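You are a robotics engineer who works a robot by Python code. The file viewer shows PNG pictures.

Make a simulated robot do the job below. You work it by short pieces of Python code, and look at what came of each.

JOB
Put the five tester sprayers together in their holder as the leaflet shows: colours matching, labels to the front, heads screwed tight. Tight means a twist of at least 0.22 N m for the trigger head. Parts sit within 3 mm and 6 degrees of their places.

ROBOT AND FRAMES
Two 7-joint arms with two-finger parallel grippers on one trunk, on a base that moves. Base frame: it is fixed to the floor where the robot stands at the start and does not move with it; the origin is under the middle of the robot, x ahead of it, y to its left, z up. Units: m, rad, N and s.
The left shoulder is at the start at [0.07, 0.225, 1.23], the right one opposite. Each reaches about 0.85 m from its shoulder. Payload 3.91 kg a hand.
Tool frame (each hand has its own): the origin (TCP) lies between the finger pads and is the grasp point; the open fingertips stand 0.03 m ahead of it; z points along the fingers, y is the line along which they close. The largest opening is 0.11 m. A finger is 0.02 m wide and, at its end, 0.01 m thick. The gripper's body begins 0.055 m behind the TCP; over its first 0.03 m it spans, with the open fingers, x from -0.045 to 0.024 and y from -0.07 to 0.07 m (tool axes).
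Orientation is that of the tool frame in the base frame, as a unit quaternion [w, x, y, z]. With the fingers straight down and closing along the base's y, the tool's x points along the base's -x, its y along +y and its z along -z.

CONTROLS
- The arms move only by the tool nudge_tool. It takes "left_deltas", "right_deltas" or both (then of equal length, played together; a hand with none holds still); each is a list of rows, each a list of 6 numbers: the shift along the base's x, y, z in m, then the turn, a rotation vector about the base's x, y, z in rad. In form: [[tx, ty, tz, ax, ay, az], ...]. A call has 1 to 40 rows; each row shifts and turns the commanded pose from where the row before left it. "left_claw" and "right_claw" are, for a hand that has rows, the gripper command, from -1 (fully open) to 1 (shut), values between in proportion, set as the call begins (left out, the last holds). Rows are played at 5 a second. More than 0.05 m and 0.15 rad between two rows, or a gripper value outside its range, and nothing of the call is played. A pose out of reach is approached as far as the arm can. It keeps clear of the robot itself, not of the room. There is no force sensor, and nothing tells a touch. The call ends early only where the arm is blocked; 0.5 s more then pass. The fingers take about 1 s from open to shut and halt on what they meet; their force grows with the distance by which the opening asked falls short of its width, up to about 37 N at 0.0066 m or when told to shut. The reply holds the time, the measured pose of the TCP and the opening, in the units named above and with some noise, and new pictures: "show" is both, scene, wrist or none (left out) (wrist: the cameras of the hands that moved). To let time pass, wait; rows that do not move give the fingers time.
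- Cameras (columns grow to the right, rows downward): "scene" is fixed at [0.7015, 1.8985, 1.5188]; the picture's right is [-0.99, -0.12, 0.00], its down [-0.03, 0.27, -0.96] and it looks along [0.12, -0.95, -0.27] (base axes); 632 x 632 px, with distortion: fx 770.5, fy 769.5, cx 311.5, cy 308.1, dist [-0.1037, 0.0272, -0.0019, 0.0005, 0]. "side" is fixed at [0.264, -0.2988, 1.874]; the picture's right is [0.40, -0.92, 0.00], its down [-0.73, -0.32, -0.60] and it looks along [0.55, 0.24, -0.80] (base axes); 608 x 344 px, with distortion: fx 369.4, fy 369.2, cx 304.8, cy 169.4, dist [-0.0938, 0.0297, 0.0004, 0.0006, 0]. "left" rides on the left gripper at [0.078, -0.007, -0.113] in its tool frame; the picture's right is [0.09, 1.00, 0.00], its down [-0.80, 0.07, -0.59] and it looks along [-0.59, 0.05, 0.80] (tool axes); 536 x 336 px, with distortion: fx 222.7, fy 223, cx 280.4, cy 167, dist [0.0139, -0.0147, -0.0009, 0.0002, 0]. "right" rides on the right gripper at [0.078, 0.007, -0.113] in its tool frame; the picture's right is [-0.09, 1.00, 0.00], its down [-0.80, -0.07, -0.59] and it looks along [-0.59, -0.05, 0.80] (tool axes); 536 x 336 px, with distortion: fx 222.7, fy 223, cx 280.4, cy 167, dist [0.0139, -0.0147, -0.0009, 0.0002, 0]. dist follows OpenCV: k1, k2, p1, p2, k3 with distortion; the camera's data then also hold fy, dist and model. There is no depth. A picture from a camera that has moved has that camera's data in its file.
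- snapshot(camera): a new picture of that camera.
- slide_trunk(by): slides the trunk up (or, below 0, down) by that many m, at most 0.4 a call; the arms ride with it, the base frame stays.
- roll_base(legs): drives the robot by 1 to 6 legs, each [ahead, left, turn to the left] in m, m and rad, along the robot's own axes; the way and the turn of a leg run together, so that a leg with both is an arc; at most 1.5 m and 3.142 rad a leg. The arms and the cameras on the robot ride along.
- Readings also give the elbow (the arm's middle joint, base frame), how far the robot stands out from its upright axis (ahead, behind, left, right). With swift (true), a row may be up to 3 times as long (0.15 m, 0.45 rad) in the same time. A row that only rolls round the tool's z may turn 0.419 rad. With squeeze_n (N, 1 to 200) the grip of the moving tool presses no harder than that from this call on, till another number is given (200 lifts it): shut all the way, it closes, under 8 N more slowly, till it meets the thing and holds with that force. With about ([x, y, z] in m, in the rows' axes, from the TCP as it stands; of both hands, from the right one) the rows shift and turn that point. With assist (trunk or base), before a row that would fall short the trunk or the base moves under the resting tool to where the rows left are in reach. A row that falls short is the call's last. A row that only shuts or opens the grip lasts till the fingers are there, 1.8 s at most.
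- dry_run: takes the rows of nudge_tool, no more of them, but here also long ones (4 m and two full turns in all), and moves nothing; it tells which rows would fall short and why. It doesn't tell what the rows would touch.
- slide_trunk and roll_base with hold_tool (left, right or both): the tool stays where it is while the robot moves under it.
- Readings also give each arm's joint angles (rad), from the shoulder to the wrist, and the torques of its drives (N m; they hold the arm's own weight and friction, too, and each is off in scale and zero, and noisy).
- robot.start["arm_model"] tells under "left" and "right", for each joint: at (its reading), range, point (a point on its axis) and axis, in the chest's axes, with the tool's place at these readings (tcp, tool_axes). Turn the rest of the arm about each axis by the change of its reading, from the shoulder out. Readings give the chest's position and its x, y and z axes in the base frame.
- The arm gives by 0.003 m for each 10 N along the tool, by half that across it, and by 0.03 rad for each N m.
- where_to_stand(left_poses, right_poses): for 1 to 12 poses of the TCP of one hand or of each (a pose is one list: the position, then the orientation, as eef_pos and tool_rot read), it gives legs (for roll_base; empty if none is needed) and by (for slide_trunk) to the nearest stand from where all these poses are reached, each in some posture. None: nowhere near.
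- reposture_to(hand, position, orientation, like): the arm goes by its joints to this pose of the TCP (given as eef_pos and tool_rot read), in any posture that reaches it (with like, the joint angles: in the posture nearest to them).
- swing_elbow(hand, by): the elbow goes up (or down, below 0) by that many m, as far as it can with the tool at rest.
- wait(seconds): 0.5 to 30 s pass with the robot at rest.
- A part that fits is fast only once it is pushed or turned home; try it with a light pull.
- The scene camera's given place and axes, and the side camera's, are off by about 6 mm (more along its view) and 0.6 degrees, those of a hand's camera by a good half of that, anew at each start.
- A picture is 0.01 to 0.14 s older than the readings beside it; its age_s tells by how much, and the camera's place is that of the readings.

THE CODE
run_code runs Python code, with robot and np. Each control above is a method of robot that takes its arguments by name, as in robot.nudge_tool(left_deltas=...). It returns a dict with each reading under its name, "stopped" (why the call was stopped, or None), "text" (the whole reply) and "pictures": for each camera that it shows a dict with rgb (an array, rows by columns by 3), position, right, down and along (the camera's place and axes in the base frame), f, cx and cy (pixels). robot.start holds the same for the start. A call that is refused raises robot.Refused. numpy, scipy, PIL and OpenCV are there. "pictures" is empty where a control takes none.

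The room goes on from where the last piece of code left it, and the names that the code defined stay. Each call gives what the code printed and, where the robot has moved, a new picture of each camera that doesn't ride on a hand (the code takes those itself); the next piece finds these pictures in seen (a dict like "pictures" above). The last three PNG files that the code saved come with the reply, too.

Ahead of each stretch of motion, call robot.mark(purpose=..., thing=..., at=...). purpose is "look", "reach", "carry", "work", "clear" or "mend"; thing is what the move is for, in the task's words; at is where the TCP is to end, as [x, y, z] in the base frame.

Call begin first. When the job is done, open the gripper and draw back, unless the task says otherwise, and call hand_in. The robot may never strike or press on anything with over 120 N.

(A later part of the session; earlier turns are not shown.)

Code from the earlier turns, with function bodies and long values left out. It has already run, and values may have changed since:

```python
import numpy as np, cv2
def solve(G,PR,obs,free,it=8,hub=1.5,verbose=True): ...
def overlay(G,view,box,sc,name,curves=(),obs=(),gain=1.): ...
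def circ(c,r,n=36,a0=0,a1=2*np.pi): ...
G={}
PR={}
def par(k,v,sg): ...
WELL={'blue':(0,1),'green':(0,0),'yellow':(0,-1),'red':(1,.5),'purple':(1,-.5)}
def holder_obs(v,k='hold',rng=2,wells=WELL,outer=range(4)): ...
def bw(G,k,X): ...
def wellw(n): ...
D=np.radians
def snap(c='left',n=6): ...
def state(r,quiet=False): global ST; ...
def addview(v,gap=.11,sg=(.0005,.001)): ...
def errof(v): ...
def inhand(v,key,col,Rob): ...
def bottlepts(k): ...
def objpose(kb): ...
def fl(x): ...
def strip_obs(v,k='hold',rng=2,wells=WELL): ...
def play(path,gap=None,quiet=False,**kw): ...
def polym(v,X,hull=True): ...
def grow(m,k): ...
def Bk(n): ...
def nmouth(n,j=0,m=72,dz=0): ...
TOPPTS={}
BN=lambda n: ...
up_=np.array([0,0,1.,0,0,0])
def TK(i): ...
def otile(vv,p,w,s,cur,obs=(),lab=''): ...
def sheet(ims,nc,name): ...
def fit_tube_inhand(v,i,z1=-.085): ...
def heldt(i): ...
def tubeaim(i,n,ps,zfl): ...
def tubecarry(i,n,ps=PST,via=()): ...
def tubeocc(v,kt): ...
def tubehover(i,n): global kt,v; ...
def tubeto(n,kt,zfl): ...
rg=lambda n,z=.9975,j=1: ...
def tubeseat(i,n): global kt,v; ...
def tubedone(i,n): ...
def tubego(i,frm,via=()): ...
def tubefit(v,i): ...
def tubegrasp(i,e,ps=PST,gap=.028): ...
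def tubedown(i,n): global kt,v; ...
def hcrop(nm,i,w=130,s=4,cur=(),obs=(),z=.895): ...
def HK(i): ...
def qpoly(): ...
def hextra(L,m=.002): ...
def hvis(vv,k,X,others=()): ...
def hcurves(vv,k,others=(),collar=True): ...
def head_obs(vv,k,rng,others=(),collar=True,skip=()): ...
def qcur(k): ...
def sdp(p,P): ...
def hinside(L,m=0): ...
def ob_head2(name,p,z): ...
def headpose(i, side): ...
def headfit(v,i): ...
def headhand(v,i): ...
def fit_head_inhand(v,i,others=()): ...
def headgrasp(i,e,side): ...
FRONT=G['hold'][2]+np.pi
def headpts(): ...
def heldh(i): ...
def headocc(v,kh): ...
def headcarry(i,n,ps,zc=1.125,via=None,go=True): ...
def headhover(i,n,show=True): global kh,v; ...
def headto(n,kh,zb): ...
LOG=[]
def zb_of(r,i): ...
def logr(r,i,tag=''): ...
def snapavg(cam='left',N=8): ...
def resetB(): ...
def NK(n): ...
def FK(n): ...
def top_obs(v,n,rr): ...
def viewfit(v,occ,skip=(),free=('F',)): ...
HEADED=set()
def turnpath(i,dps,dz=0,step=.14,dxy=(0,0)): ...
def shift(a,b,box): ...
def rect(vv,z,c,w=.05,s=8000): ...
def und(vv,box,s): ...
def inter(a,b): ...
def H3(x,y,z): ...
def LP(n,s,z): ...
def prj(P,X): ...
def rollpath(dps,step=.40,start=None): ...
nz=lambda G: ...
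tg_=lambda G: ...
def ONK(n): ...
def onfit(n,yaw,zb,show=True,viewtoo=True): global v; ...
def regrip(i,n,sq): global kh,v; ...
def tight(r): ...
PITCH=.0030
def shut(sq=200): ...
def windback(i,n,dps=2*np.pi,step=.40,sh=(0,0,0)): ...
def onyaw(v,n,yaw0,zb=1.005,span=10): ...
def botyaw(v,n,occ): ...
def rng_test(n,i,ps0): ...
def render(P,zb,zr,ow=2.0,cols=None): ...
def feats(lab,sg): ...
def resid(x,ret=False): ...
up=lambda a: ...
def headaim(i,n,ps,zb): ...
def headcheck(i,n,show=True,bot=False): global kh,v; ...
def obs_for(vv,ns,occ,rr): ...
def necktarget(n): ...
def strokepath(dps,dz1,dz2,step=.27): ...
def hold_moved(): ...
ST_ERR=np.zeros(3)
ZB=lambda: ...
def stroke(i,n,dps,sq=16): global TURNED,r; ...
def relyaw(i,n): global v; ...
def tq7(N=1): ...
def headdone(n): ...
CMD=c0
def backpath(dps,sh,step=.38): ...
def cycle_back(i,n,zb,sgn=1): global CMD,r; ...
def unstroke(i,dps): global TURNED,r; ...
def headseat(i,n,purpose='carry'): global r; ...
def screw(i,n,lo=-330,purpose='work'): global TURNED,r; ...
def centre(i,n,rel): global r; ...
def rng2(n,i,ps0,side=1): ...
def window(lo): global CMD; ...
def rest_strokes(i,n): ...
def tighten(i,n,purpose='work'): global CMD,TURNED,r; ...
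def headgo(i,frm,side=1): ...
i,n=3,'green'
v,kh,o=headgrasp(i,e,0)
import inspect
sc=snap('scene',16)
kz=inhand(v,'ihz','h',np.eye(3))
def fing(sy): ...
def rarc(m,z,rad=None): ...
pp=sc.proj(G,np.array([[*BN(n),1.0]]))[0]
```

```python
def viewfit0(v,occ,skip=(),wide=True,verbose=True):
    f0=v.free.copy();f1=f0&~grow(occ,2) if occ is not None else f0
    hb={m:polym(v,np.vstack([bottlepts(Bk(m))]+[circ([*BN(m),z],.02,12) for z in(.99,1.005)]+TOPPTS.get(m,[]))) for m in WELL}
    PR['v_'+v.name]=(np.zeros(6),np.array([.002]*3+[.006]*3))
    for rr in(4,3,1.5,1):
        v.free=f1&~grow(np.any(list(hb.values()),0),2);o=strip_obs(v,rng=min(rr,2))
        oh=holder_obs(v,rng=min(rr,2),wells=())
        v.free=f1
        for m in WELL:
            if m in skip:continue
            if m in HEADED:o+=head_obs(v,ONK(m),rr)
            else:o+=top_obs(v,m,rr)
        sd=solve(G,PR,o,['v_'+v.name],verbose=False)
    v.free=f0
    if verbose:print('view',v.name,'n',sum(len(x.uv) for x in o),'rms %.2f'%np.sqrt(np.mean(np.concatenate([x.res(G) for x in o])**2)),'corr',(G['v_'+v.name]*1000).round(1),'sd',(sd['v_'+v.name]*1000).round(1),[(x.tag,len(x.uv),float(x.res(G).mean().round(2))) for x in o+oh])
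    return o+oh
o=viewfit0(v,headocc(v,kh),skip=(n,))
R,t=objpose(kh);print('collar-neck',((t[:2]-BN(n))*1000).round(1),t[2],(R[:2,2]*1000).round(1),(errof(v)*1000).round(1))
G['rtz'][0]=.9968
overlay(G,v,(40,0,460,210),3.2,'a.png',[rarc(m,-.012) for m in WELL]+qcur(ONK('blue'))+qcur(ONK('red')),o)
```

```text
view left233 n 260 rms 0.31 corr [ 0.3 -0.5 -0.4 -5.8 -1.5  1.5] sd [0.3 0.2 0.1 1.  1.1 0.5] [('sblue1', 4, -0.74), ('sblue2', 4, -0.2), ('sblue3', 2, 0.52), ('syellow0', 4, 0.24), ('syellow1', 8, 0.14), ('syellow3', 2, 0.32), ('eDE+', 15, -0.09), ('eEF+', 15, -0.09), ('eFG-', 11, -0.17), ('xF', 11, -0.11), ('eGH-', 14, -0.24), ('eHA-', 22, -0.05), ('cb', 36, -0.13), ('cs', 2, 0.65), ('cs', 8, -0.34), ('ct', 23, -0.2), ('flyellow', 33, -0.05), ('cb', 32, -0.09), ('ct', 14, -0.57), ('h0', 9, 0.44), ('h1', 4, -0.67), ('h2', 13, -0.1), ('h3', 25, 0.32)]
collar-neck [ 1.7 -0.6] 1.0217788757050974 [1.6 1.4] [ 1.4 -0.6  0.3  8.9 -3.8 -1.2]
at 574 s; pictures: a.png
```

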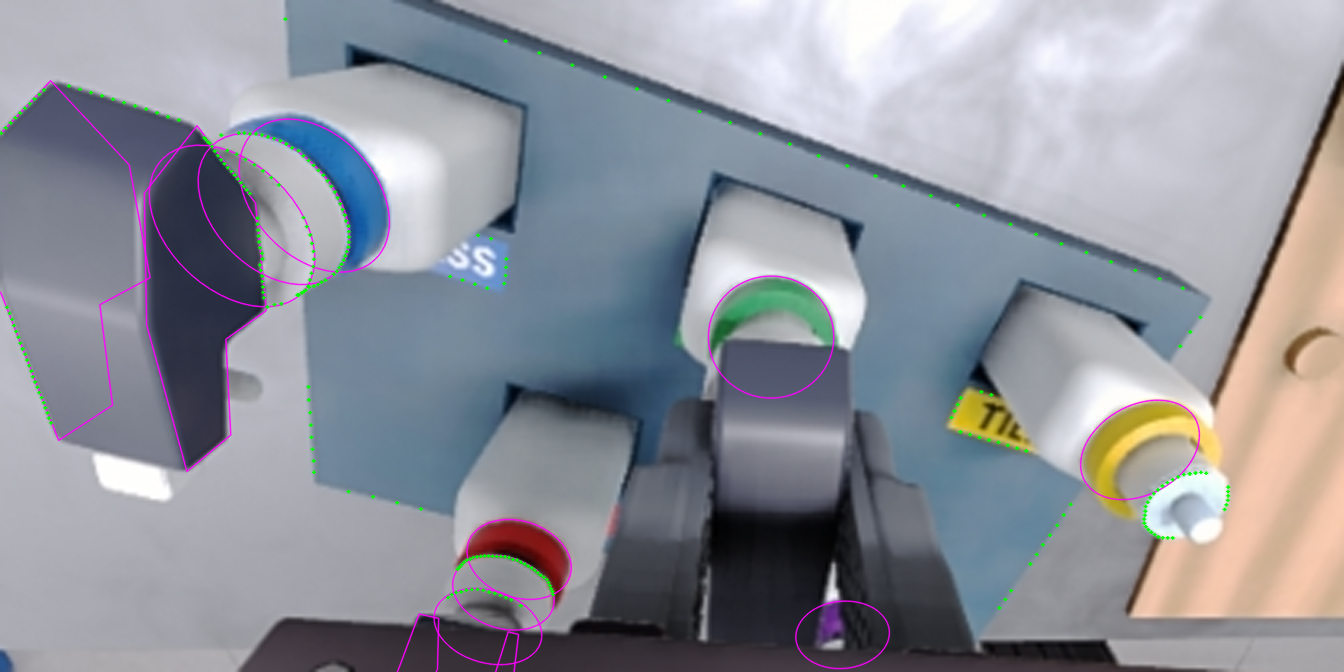

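```python
viewfit_old=viewfit
def viewfit(v,occ,skip=(),free=None):
    f0=v.free.copy();f1=f0&~grow(occ,2) if occ is not None else f0
    hb={m:polym(v,np.vstack([bottlepts(Bk(m))]+[circ([*BN(m),z],.02,12) for z in(.99,1.005)]+TOPPTS.get(m,[]))) for m in WELL}
    PR['v_'+v.name]=(np.zeros(6),np.array([.0015]*3+[.005]*3))
    for rr in(4,3,1.5,1,1):
        v.free=f1&~grow(np.any(list(hb.values()),0),2);o=strip_obs(v,rng=min(rr,2))
        if rr<=1:o+=holder_obs(v,rng=1,wells=())
        v.free=f1
        for m in WELL:
            if m in skip:continue
            if m in HEADED:o+=head_obs(v,ONK(m),rr)
            else:o+=top_obs(v,m,rr)
        sd=solve(G,PR,o,['v_'+v.name],verbose=False)
    v.free=f0
    print('view',v.name,'n',sum(len(x.uv) for x in o),'rms %.2f'%np.sqrt(np.mean(np.concatenate([x.res(G) for x in o])**2)),'corr',(G['v_'+v.name]*1000).round(1),'sd',(sd['v_'+v.name]*1000).round(1));return o
def scenecheck(n):
    global sc
    sc=snap('scene',12);R,t=objpose(kh);k='on_tmp';p0=np.r_[t[:2],np.arctan2(R[1,0],R[0,0]),t[2]];par(k,p0,[.003,.0002,.01,.002])
    for rr in(2,1.5,1):o=head_obs(sc,ONK('tmp'),rr);solve(G,PR,o,[k],verbose=False)
    print('scene vs hand fit',((G[k]-p0)*1000).round(1),'vs neck',((G[k][:2]-BN(n))*1000).round(1));return (G[k]-p0)
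def headcheck(i,n,show=True,bot=False):
    global v,kh
    v=snap();addview(v,ST['left_finger_gap'],(.001,.002));kh=headhand(v,i);oc=headocc(v,kh)
    o=viewfit(v,oc,skip=(n,));R,t=objpose(kh)
    print('collar-neck',((t[:2]-BN(n))*1000).round(1),'bottom z %.4f'%t[2],'lean',(R[:2,2]*1000).round(1),'nozzle-front %.1f'%np.degrees((np.arctan2(R[1,0],R[0,0])-FRONT+np.pi)%(2*np.pi)-np.pi))
    if show:
        overlay(G,v,(40,0,500,210),3,'a.png',qcur(kh)+[nmouth(n,1)],o)
        scenecheck(n);pp=sc.proj(G,np.array([[*BN(n),1.012]]))[0]
        sheet([otile(sc,pp,44,15,[]),otile(sc,pp,44,15,qcur(kh)+[nmouth(n,1)])],2,'b.png')
    return t
t=headcheck(i,n,False);ds=scenecheck(n)
d=BN(n)-t[:2]-np.r_[ds[0],0]*.5;print(d)
robot.mark(purpose='carry',thing='trigger head',at=fl(headto(n,kh,1.0135)))
a=CMD.copy();a[:2]+=d*1.1;a[2]-=.002
r=play(np.array([CMD,a]),quiet=True);logr(r,i);t=headcheck(i,n)
```

```text
view left237 n 307 rms 0.30 corr [-0.1 -1.3 -0.5 -2.4 -3.   2.5] sd [0.2 0.1 0.1 0.6 0.6 0.4]
collar-neck [ 1.8 -0.5] bottom z 1.0217 lean [5.1 1.3] nozzle-front 13.0
scene vs hand fit [-0.6  0.  -0.2 -1.1] vs neck [ 1.2 -0.5]
[-0.0015  0.0005]
 t 574.0 psi -198.2 cmd zb 1.0195 zb 1.0198 err [-1.3 -0.6  0.3  5.7  2.   0.6] gap 0.0244 tq [4.34, 19.08, 4.41, -8.36, 0.11, -0.07, 0.01] q7 -1.421 
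view left239 n 311 rms 0.30 corr [-0.2 -2.  -2.  -0.6  1.9 -1.9] sd [0.2 0.1 0.1 0.5 0.6 0.4]
collar-neck [-0.5 -0.8] bottom z 1.0203 lean [7.1 1.2] nozzle-front 12.5
scene vs hand fit [-0.7 -0.  -0.7 -1.1] vs neck [-1.2 -0.8]
at 574 s; pictures: scene, side, a.png, b.png
```

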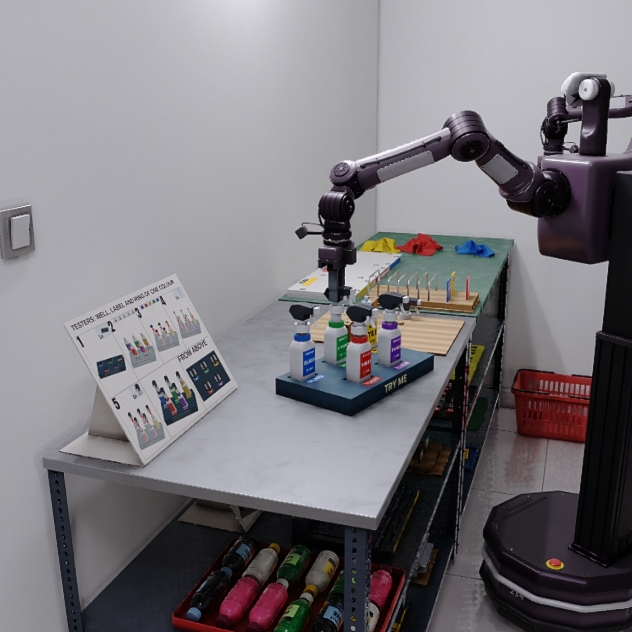

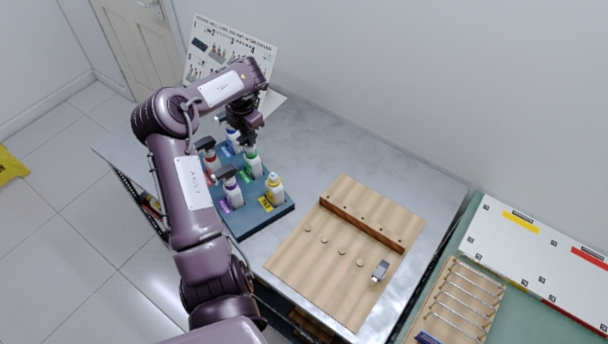

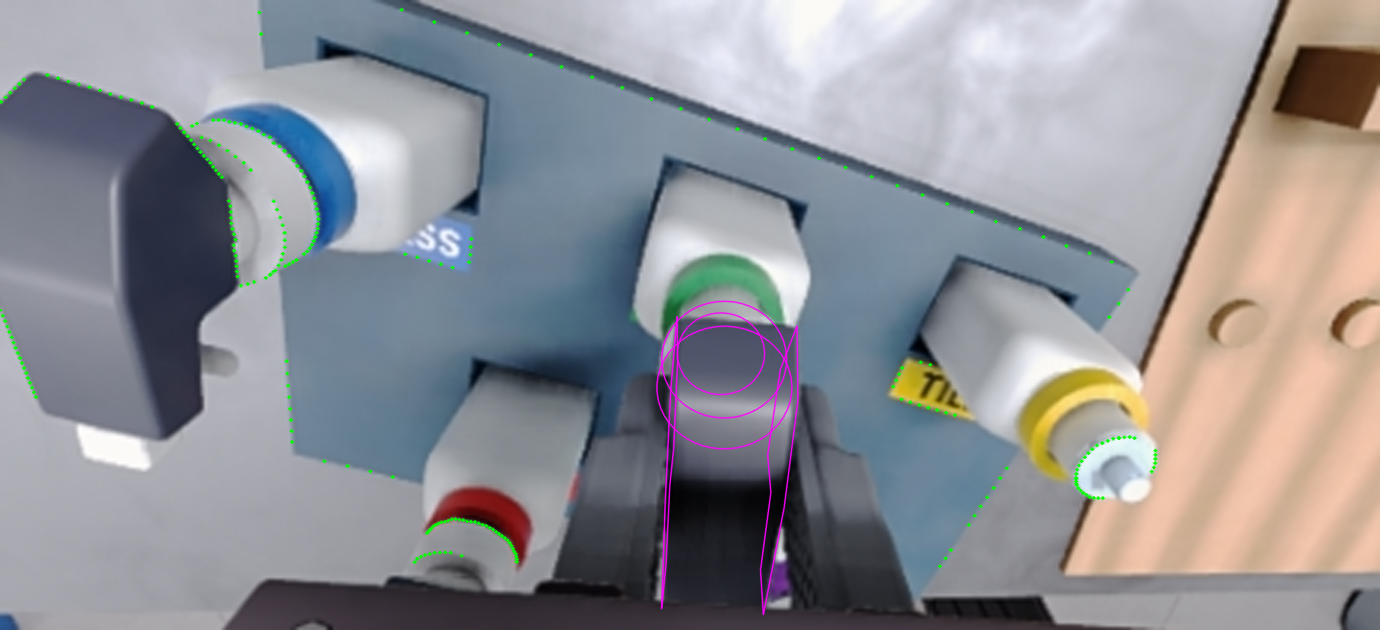

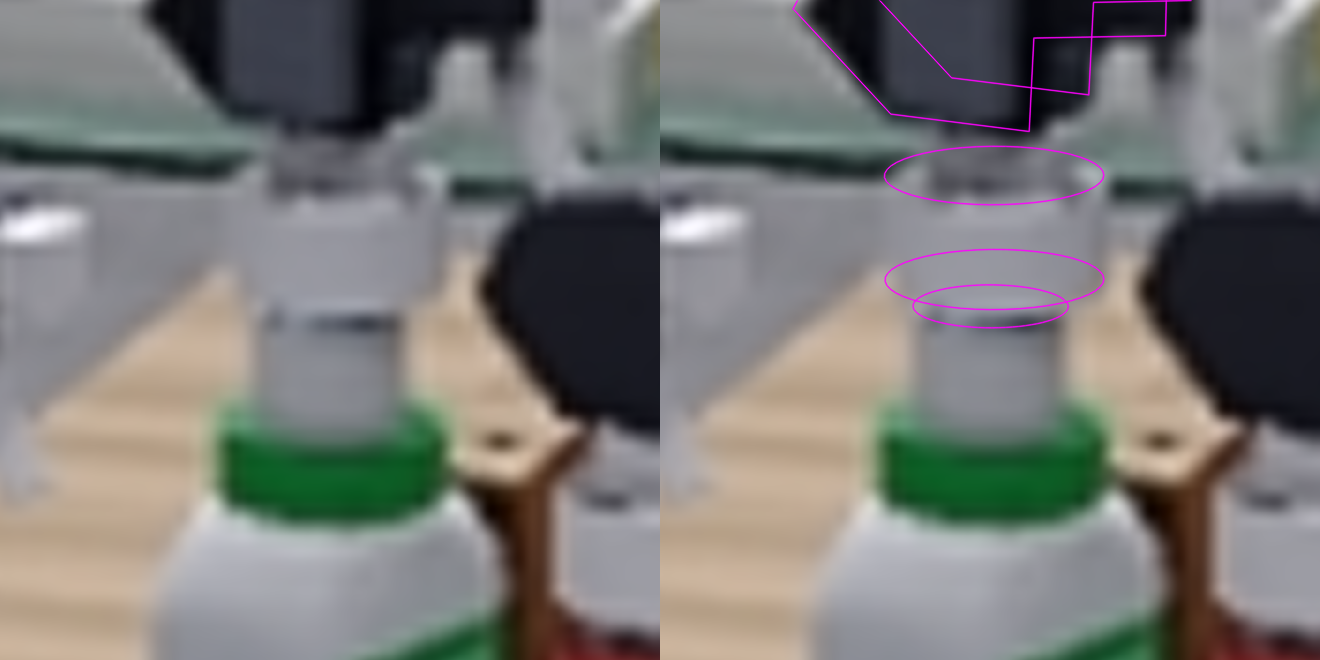

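```python
a=CMD.copy();a[:2]+=[.0009,.0009]
r=play(np.array([CMD,a]),quiet=True);logr(r,i);t=headcheck(i,n,False);ds=scenecheck(n)
d=BN(n)-t[:2]-np.r_[ds[0],0]*.5;print(d*1000)
```

```text
t 574.5 psi -198.2 cmd zb 1.0195 zb 1.0195 err [-1.2 -0.4 -0.   6.2  2.4  0.4] gap 0.0244 tq [4.36, 19.23, 4.25, -8.05, 0.18, 0.11, -0.11] q7 -1.422 
view left241 n 316 rms 0.31 corr [ 1.5 -0.8 -0.4 -1.3  3.5 -1.8] sd [0.2 0.1 0.1 0.5 0.6 0.4]
collar-neck [ 0.  -0.1] bottom z 1.0196 lean [7.  1.4] nozzle-front 12.5
scene vs hand fit [-0.4 -0.  -0.8 -0.8] vs neck [-0.4 -0.1]
[0.193  0.0763]
at 575 s; pictures: scene, side
```

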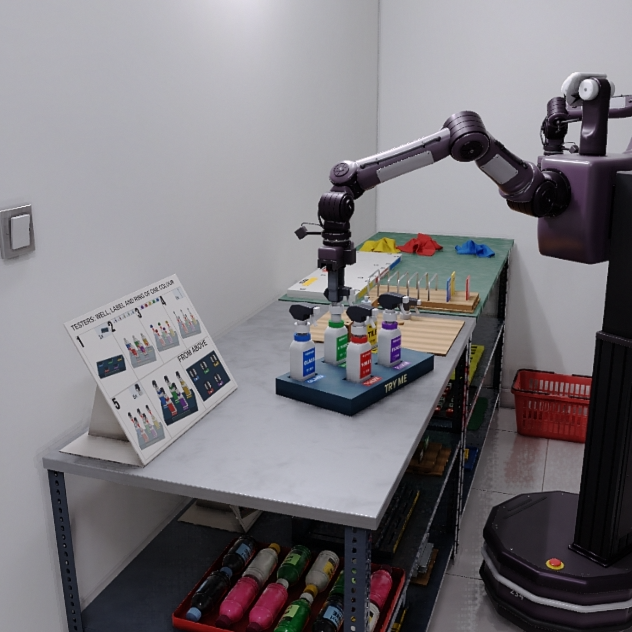

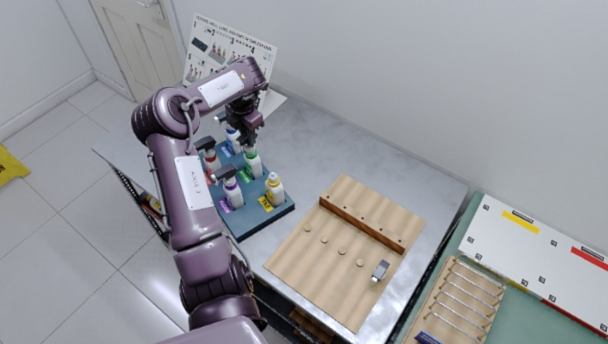

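```python
a=CMD.copy();a[:2]+=d*.6;dz=1.0117-t[2]
r=play(np.array([CMD]+[a+up_*dz*f for f in(.25,.5,.75,1)]),quiet=True);logr(r,i)
t=headcheck(i,n)
for lo in(-330,-345,-360):print(lo,window(lo))
```

```text
t 575.6 psi -198.2 cmd zb 1.0116 zb 1.0138 err [ 0.4 -0.1  2.2  5.8 -0.6  0.9] gap 0.0244 tq [3.14, 16.83, 3.07, -7.17, 0.06, -0.17, -0.05] q7 -1.421 
view left243 n 304 rms 0.29 corr [ 1.   0.4 -1.3 -0.6  2.  -2. ] sd [0.2 0.1 0.1 0.5 0.6 0.4]
collar-neck [ 0.9 -0.1] bottom z 1.0147 lean [4.4 3.2] nozzle-front 12.5
scene vs hand fit [-0.6  0.  -0.9 -1.2] vs neck [ 0.3 -0.1]
-330 every row is in reach
-345 every row is in reach
-360 every row is in reach
at 576 s; pictures: scene, side, a.png, b.png
```

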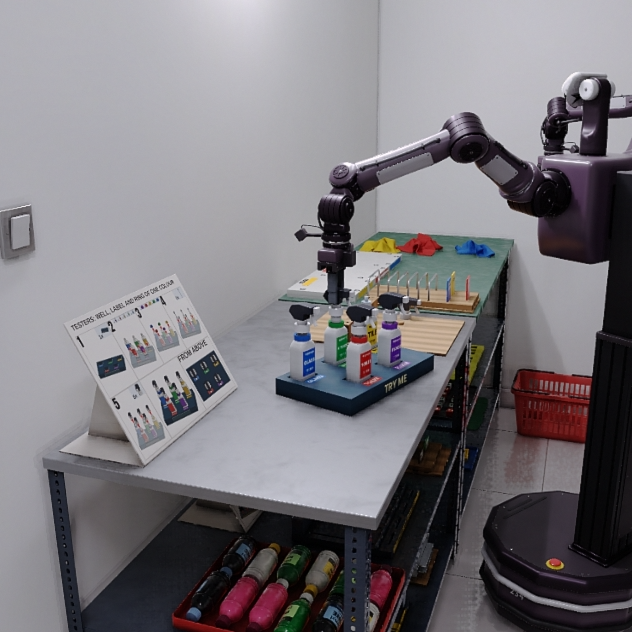

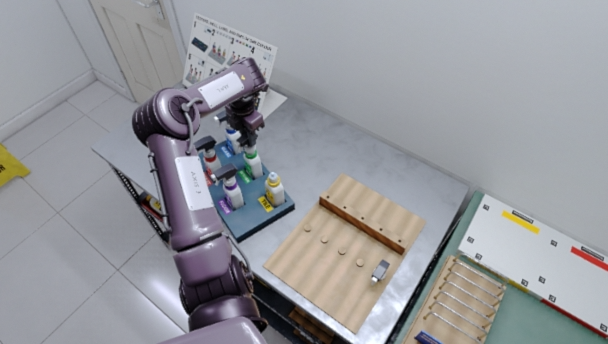

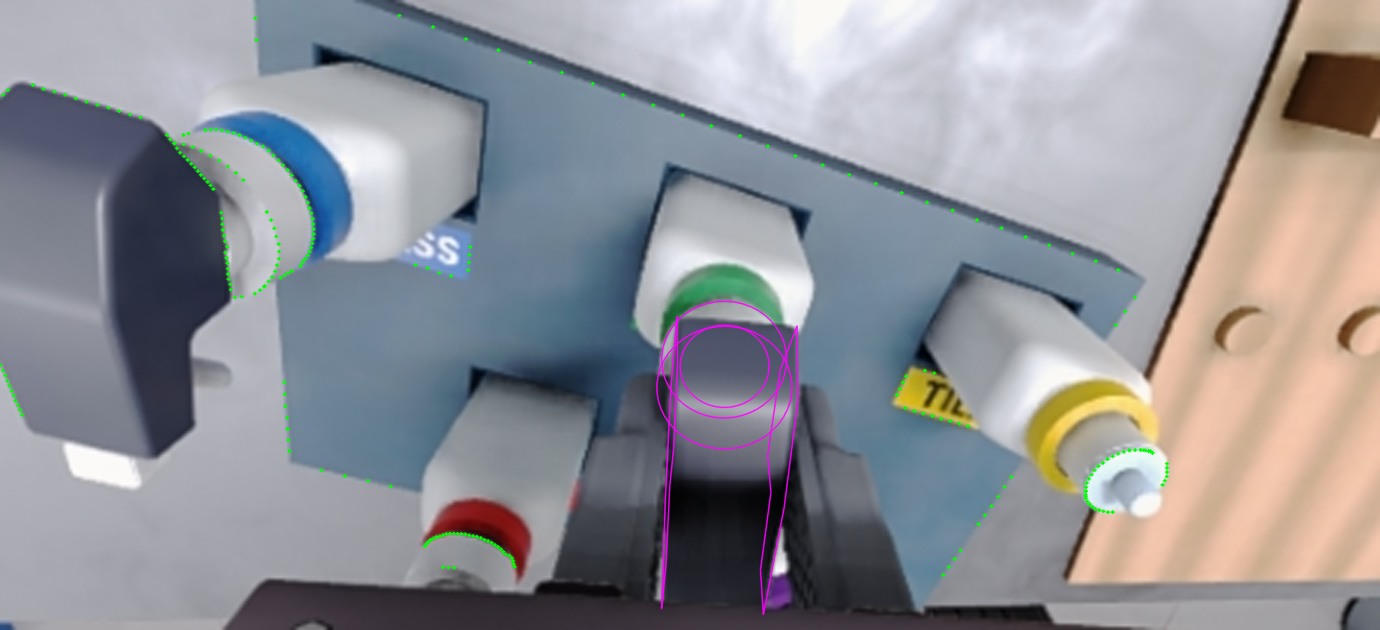

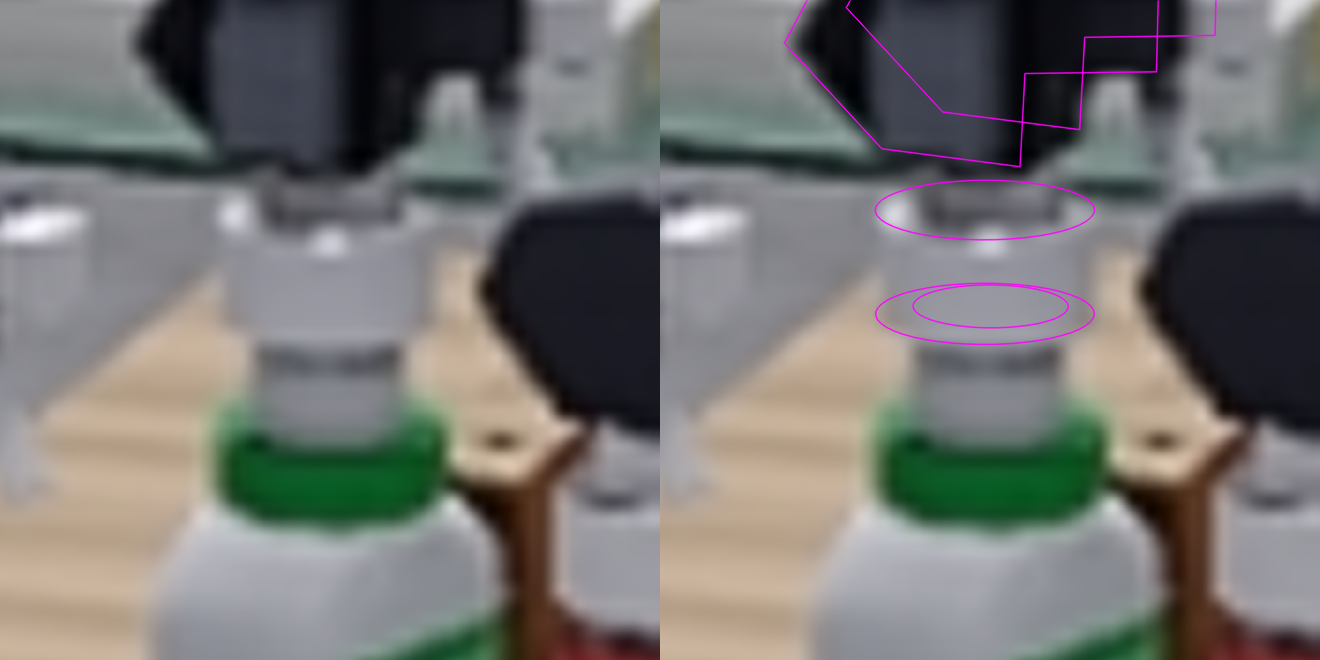

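```python
src=inspect.getsource(cycle_back).replace("CMD[3]+np.pi]","CMD[3]+np.pi*SIDE[i]]");exec(src)
lo=-330
robot.mark(purpose='work',thing='trigger head',at=fl(CMD-up_*.003))
ST_ERR[:]=0;TURNED=np.degrees(CMD[3])-lo
r=play(turnpath(i,D(lo)-CMD[3],-.0014,.149),quiet=True);logr(r,i,'%.0f'%TURNED)
t=headcheck(i,n);print(hold_moved(),ZB())
```

```text
132 t 579.3 psi -330.0 cmd zb 1.0102 zb 1.0127 err [ 0.6  0.4  2.5  7.6  2.2 -2.2] gap 0.0244 tq [4.98, 14.69, -2.3, -7.57, 0.02, -0.01, 0.0] q7 -2.946 
view left245 n 236 rms 0.24 corr [-1.6 -0.5 -0.9 -3.1 -3.9 -1.9] sd [0.2 0.2 0.2 0.7 0.8 0.7]
collar-neck [ 0.5 -0.1] bottom z 1.0125 lean [-1.3 -6.5] nozzle-front -119.0
scene vs hand fit [-0.4  0.   0.5 -0.2] vs neck [ 0.2 -0.1]
(array([0., 0.]), array([0., 0.])) 1.0124018077306443
at 579 s; pictures: scene, side, a.png, b.png
```

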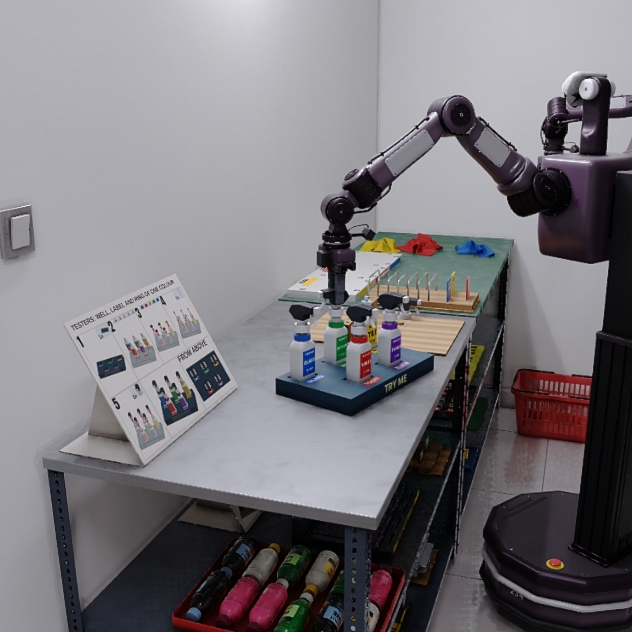

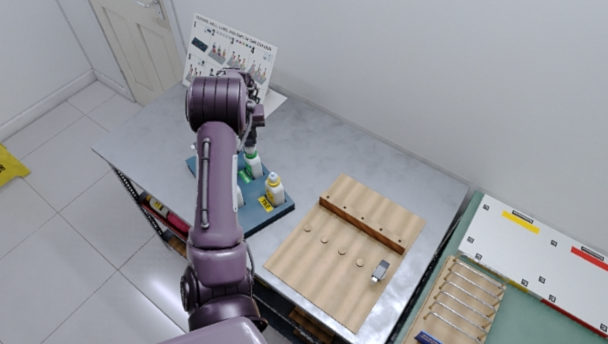

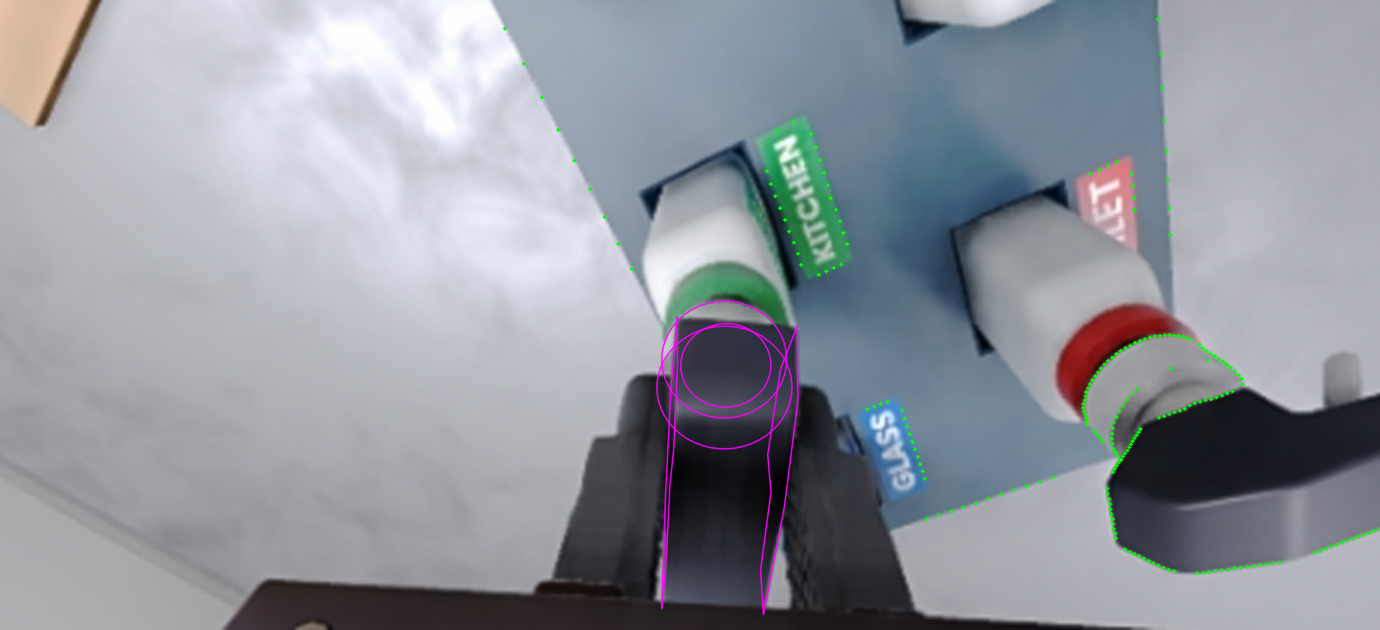

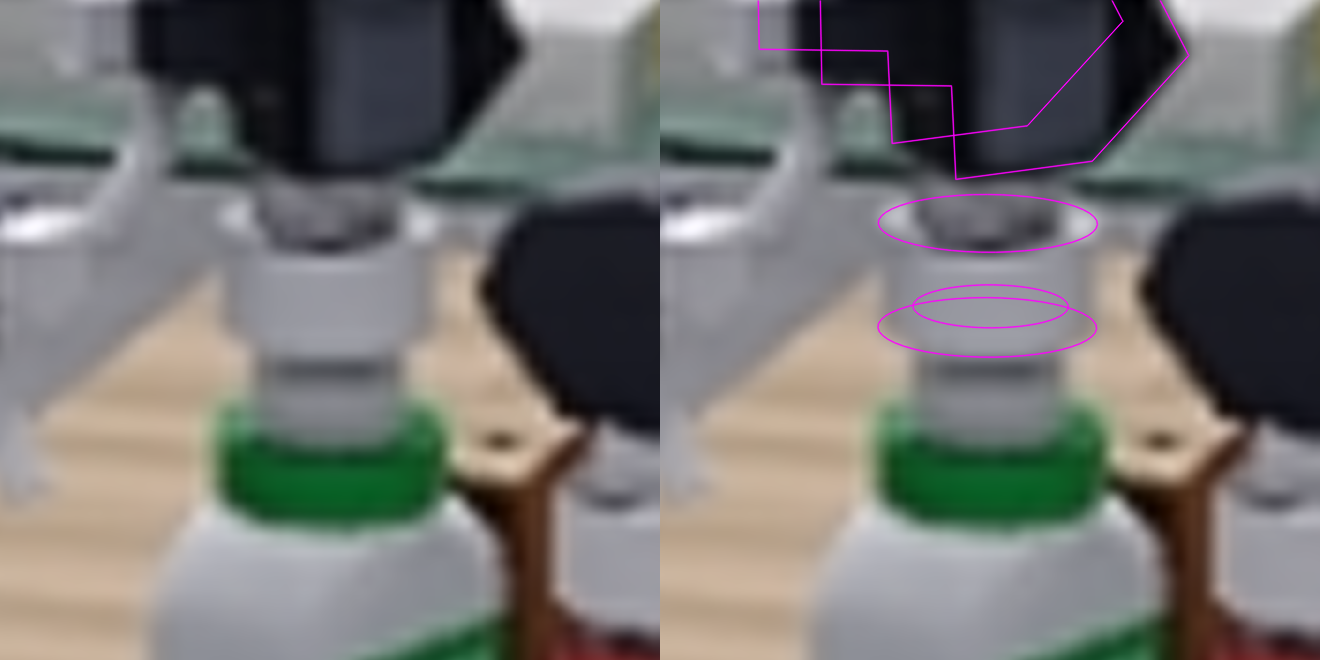

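```python
print([ (np.round(np.degrees(l[1][3])),l[4].round(2).tolist()) for l in LOG[-22:]][::2])
cycle_back(i,n,ZB())
t=headcheck(i,n)
```

```text
Traceback (most recent call last):
  File "code190", line 1, in <module>
    print([ (np.round(np.degrees(l[1][3])),l[4].round(2).tolist()) for l in LOG[-22:]][::2])
                                 ~~~~^^^
IndexError: index 3 is out of bounds for axis 0 with size 3
at 579 s; pictures: none, as the robot has not moved
```

```python
cycle_back(i,n,ZB())
t=headcheck(i,n)
```

```text
open 0.1102 t 580.6
back t 584.7 shift [ 1.6 -1.1  2.3] err [-0.6 -0.5 -0.4  9.8  4.   1.7] off [-0.6 -0.5 -0.4] q [0.326, 2.025, -0.848, 1.236, -1.246, 0.557, 2.409] {'Hred': 29, 'Hpurple': 30, 'Hgreen': 8}
gap 0.0243 t 585.8 [4.23, 18.84, 5.88, -6.41, 0.1, 0.06, -0.12]
ih3 [-1.6  0.4 62.5 -2.  -2.9 -1.7]
view left249 n 235 rms 0.23 corr [-2.1 -0.1  1.  -2.8 -4.4 -3. ] sd [0.2 0.2 0.2 0.8 0.8 0.7]
collar-neck [ 1.7 -0.9] bottom z 1.0122 lean [  8.7 -10.2] nozzle-front -118.7
scene vs hand fit [-0.4 -0.   0.5  0.6] vs neck [ 1.3 -0.9]
at 586 s; pictures: scene, side, a.png, b.png
```

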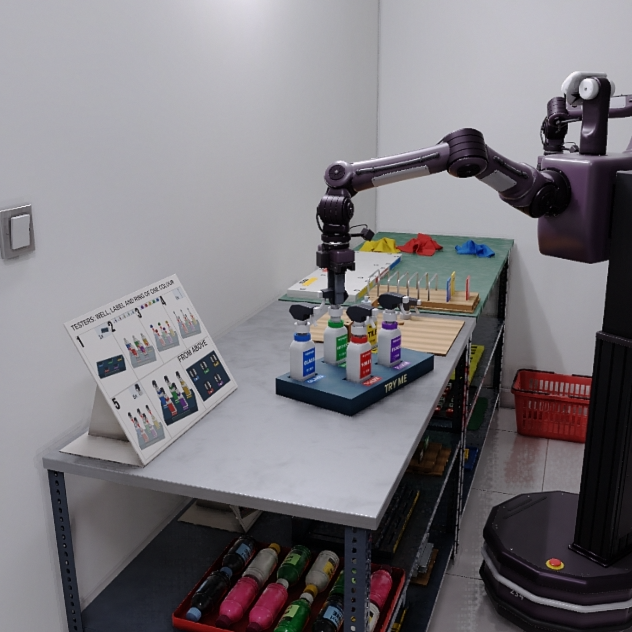

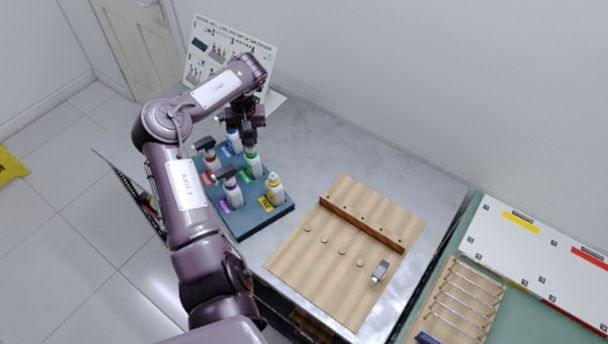

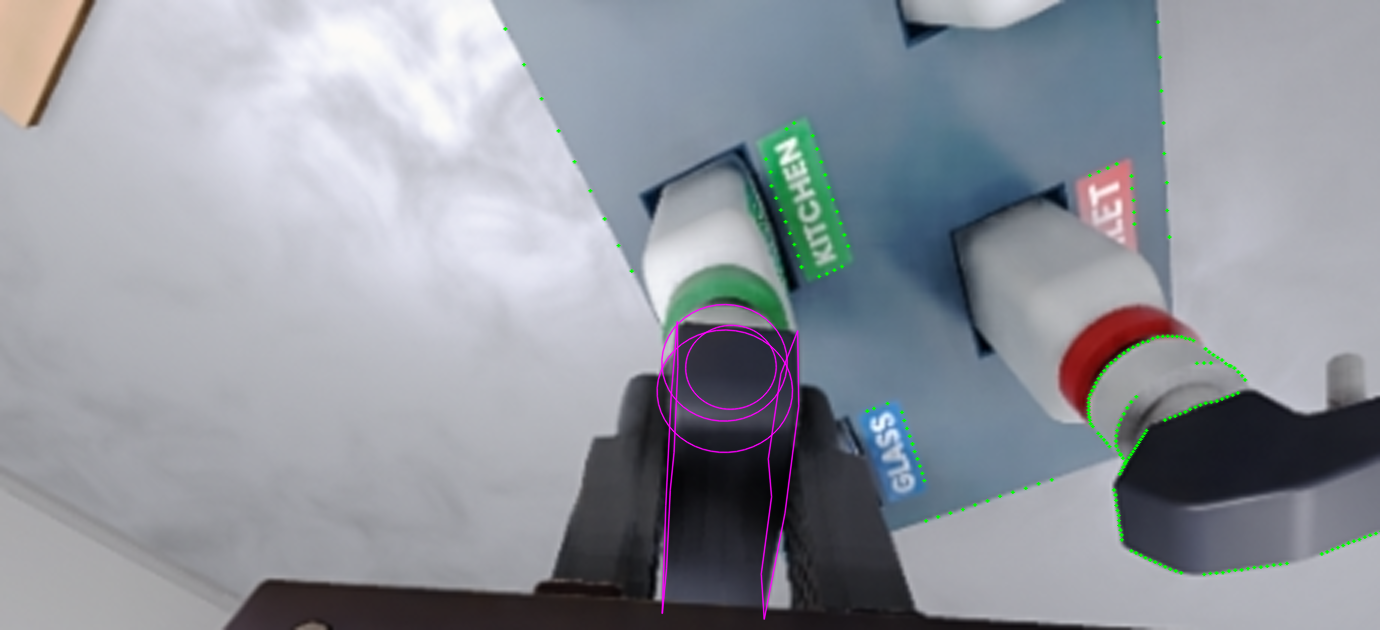

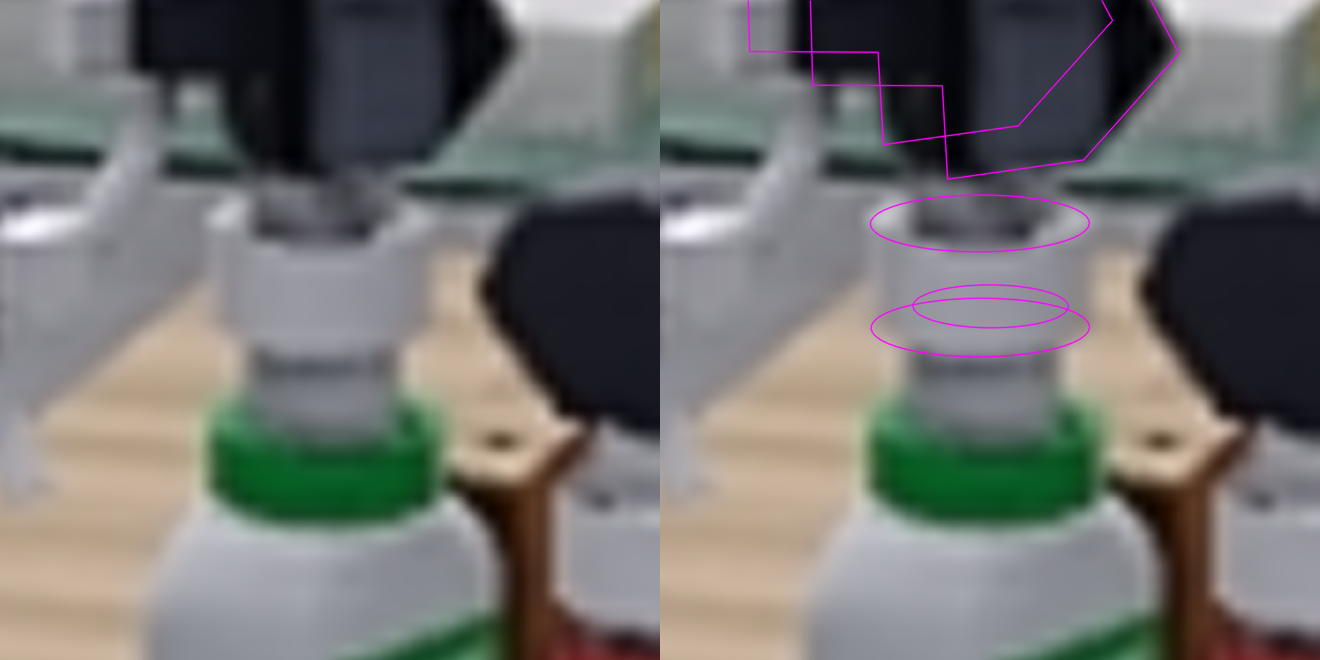

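```python
rest_strokes(i,n)
t=headcheck(i,n);print(TURNED,ZB())
```

```text
492 t 591.3 psi -330.0 cmd zb 1.0102 zb 1.0103 err [-1.   0.2  0.1  5.9 -3.1  3.4] gap 0.0243 tq [9.19, 14.14, -5.89, -7.57, 0.33, -0.23, -0.11] q7 -2.454 
(array([0., 0.]), array([0., 0.]))
open 0.1099 t 592.6
back t 596.7 shift [0.6 0.5 0.4] err [-0.9  1.2  1.2 12.1  0.5  2.3] off [-0.6  1.4  1.3] q [0.318, 2.019, -0.845, 1.223, -1.25, 0.562, 2.403] {'Hred': 29, 'Hpurple': 30, 'Hgreen': 8}
gap 0.0244 t 598.0 [5.24, 20.56, 5.59, -5.42, -0.03, 0.13, -0.02]
ih3 [ 0.1  0.4 61.7 -1.9 -5.3 -1.5]
852 t 603.4 psi -330.0 cmd zb 1.0090 zb 1.0098 err [ 1.3 -0.7  0.8 11.9 -3.3  4.4] gap 0.0246 tq [8.99, 13.31, -5.82, -8.45, -0.05, 0.05, -0.02] q7 -2.459 
(array([0., 0.]), array([0., 0.]))
open 0.1098 t 604.8
back t 608.9 shift [ 0.6 -1.4 -1.3] err [-0.4 -0.7 -0.6 11.5 -2.1  4.4] off [-0.1 -1.2 -1.1] q [0.309, 2.011, -0.843, 1.225, -1.241, 0.557, 2.412] {'Hred': 28, 'Hpurple': 29, 'Hgreen': 8}
gap 0.0246 t 610.2 [4.45, 19.19, 5.49, -6.3, 0.02, 0.02, -0.07]
ih3 [ 1.   0.6 61.9 -5.2 -9.2 -7.8]
view left255 n 238 rms 0.24 corr [-3.2  0.3  0.6 -0.9 -4.2 -3.5] sd [0.2 0.2 0.2 0.7 0.8 0.7]
collar-neck [ 0.  -2.6] bottom z 1.0064 lean [  1.6 -15. ] nozzle-front -118.2
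scene vs hand fit [-0.4 -0.  -0.7  1.2] vs neck [-0.4 -2.6]
851.7830723226876 1.0064018077306442
at 610 s; pictures: scene, side, a.png, b.png
```

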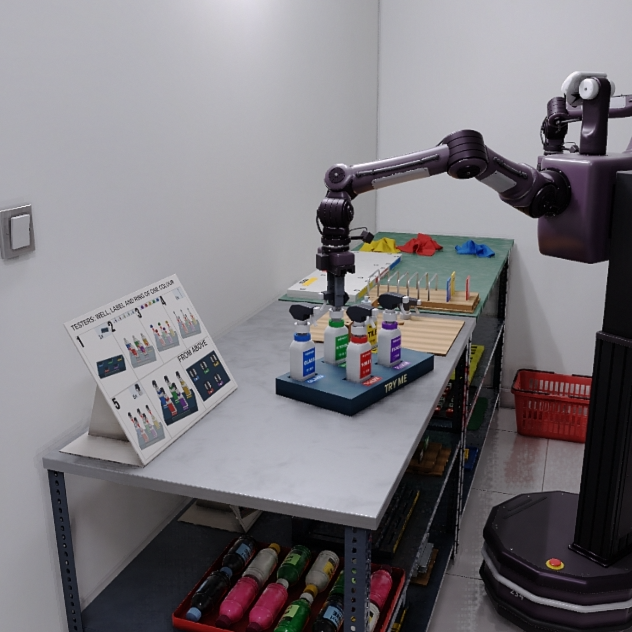

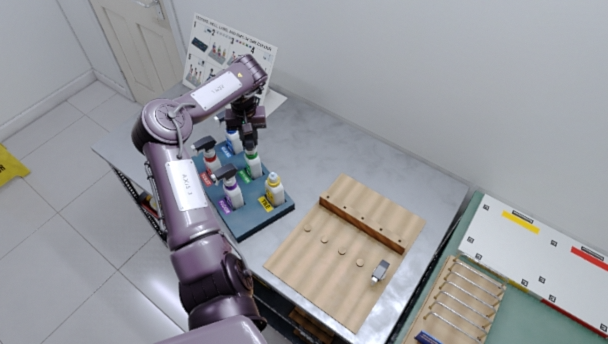

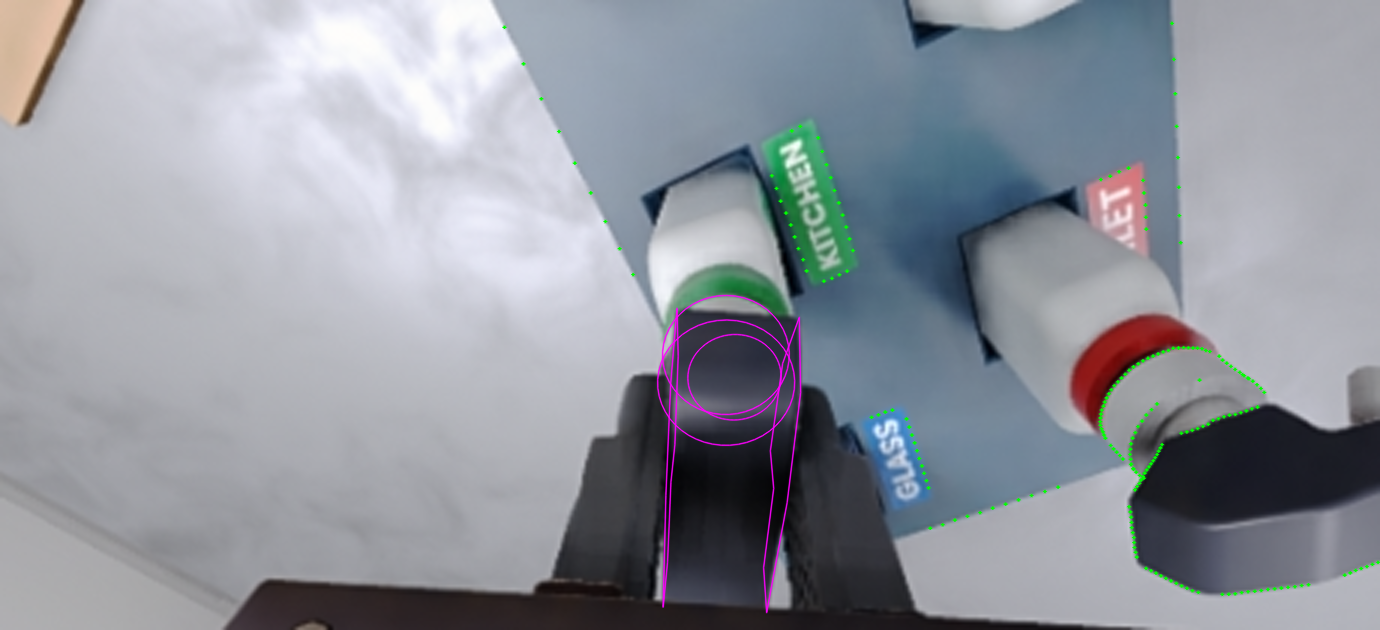

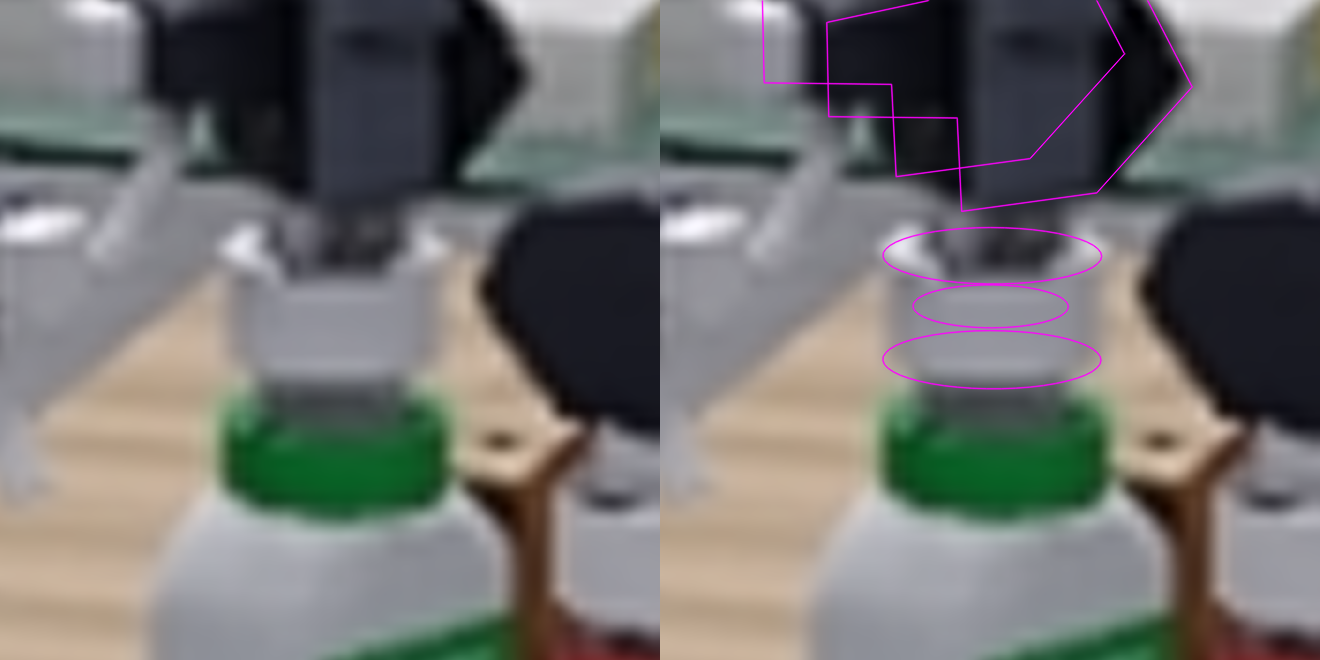

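```python
def headyaw(i,n):
    t=headcheck(i,n,False);R,_=objpose(kh);y0=np.arctan2(R[1,0],R[0,0]);oh=onyaw(v,n,y0,ZB(),3)
    return np.degrees((G['on_'+n][2]-FRONT+np.pi)%(2*np.pi)-np.pi),oh
def tighten0(i,n,dxy=(0,0),dz=0):
    global TURNED,r,CMD
    robot.mark(purpose='work',thing='trigger head',at=fl(CMD))
    c0=CMD.copy();dps=D(-205)-CMD[3];p1=turnpath(i,dps,PITCH*dps/(2*np.pi)+dz,.149,dxy);CMD=p1[-1].copy();p2=turnpath(i,-D(13),0,.05);CMD=c0
    r=play(np.vstack([p1,p2[1:]]),quiet=True,squeeze_n=25);TURNED=1085;logr(r,i);return headyaw(i,n)
hy,oh=tighten0(i,n,(0,.0015),-.0005);print(hold_moved())
overlay(G,v,(200,30,370,200),5,'a.png',qcur(ONK(n))[:2],oh)
```

```text
t 617.1 psi -218.0 cmd zb 1.0047 zb 1.0047 err [ 0.5 -0.2  0.  29.6  2.3  2.6] gap 0.0243 tq [6.58, 16.37, -1.42, -9.75, 0.75, -0.25, -0.34] q7 -0.965 
view left257 n 277 rms 0.30 corr [ 0.2 -0.7 -0.4 -1.3 -1.   3.4] sd [0.2 0.1 0.  0.5 0.6 0.3]
collar-neck [ 1.  -0.9] bottom z 1.0050 lean [13.2 -1.4] nozzle-front -5.2
green head-neck [ 1.4 -1.2] zb 1.0052 nozzle-front -4.4 inliers 56
(array([0., 0.]), array([0., 0.]))
at 617 s; pictures: scene, side, a.png
```

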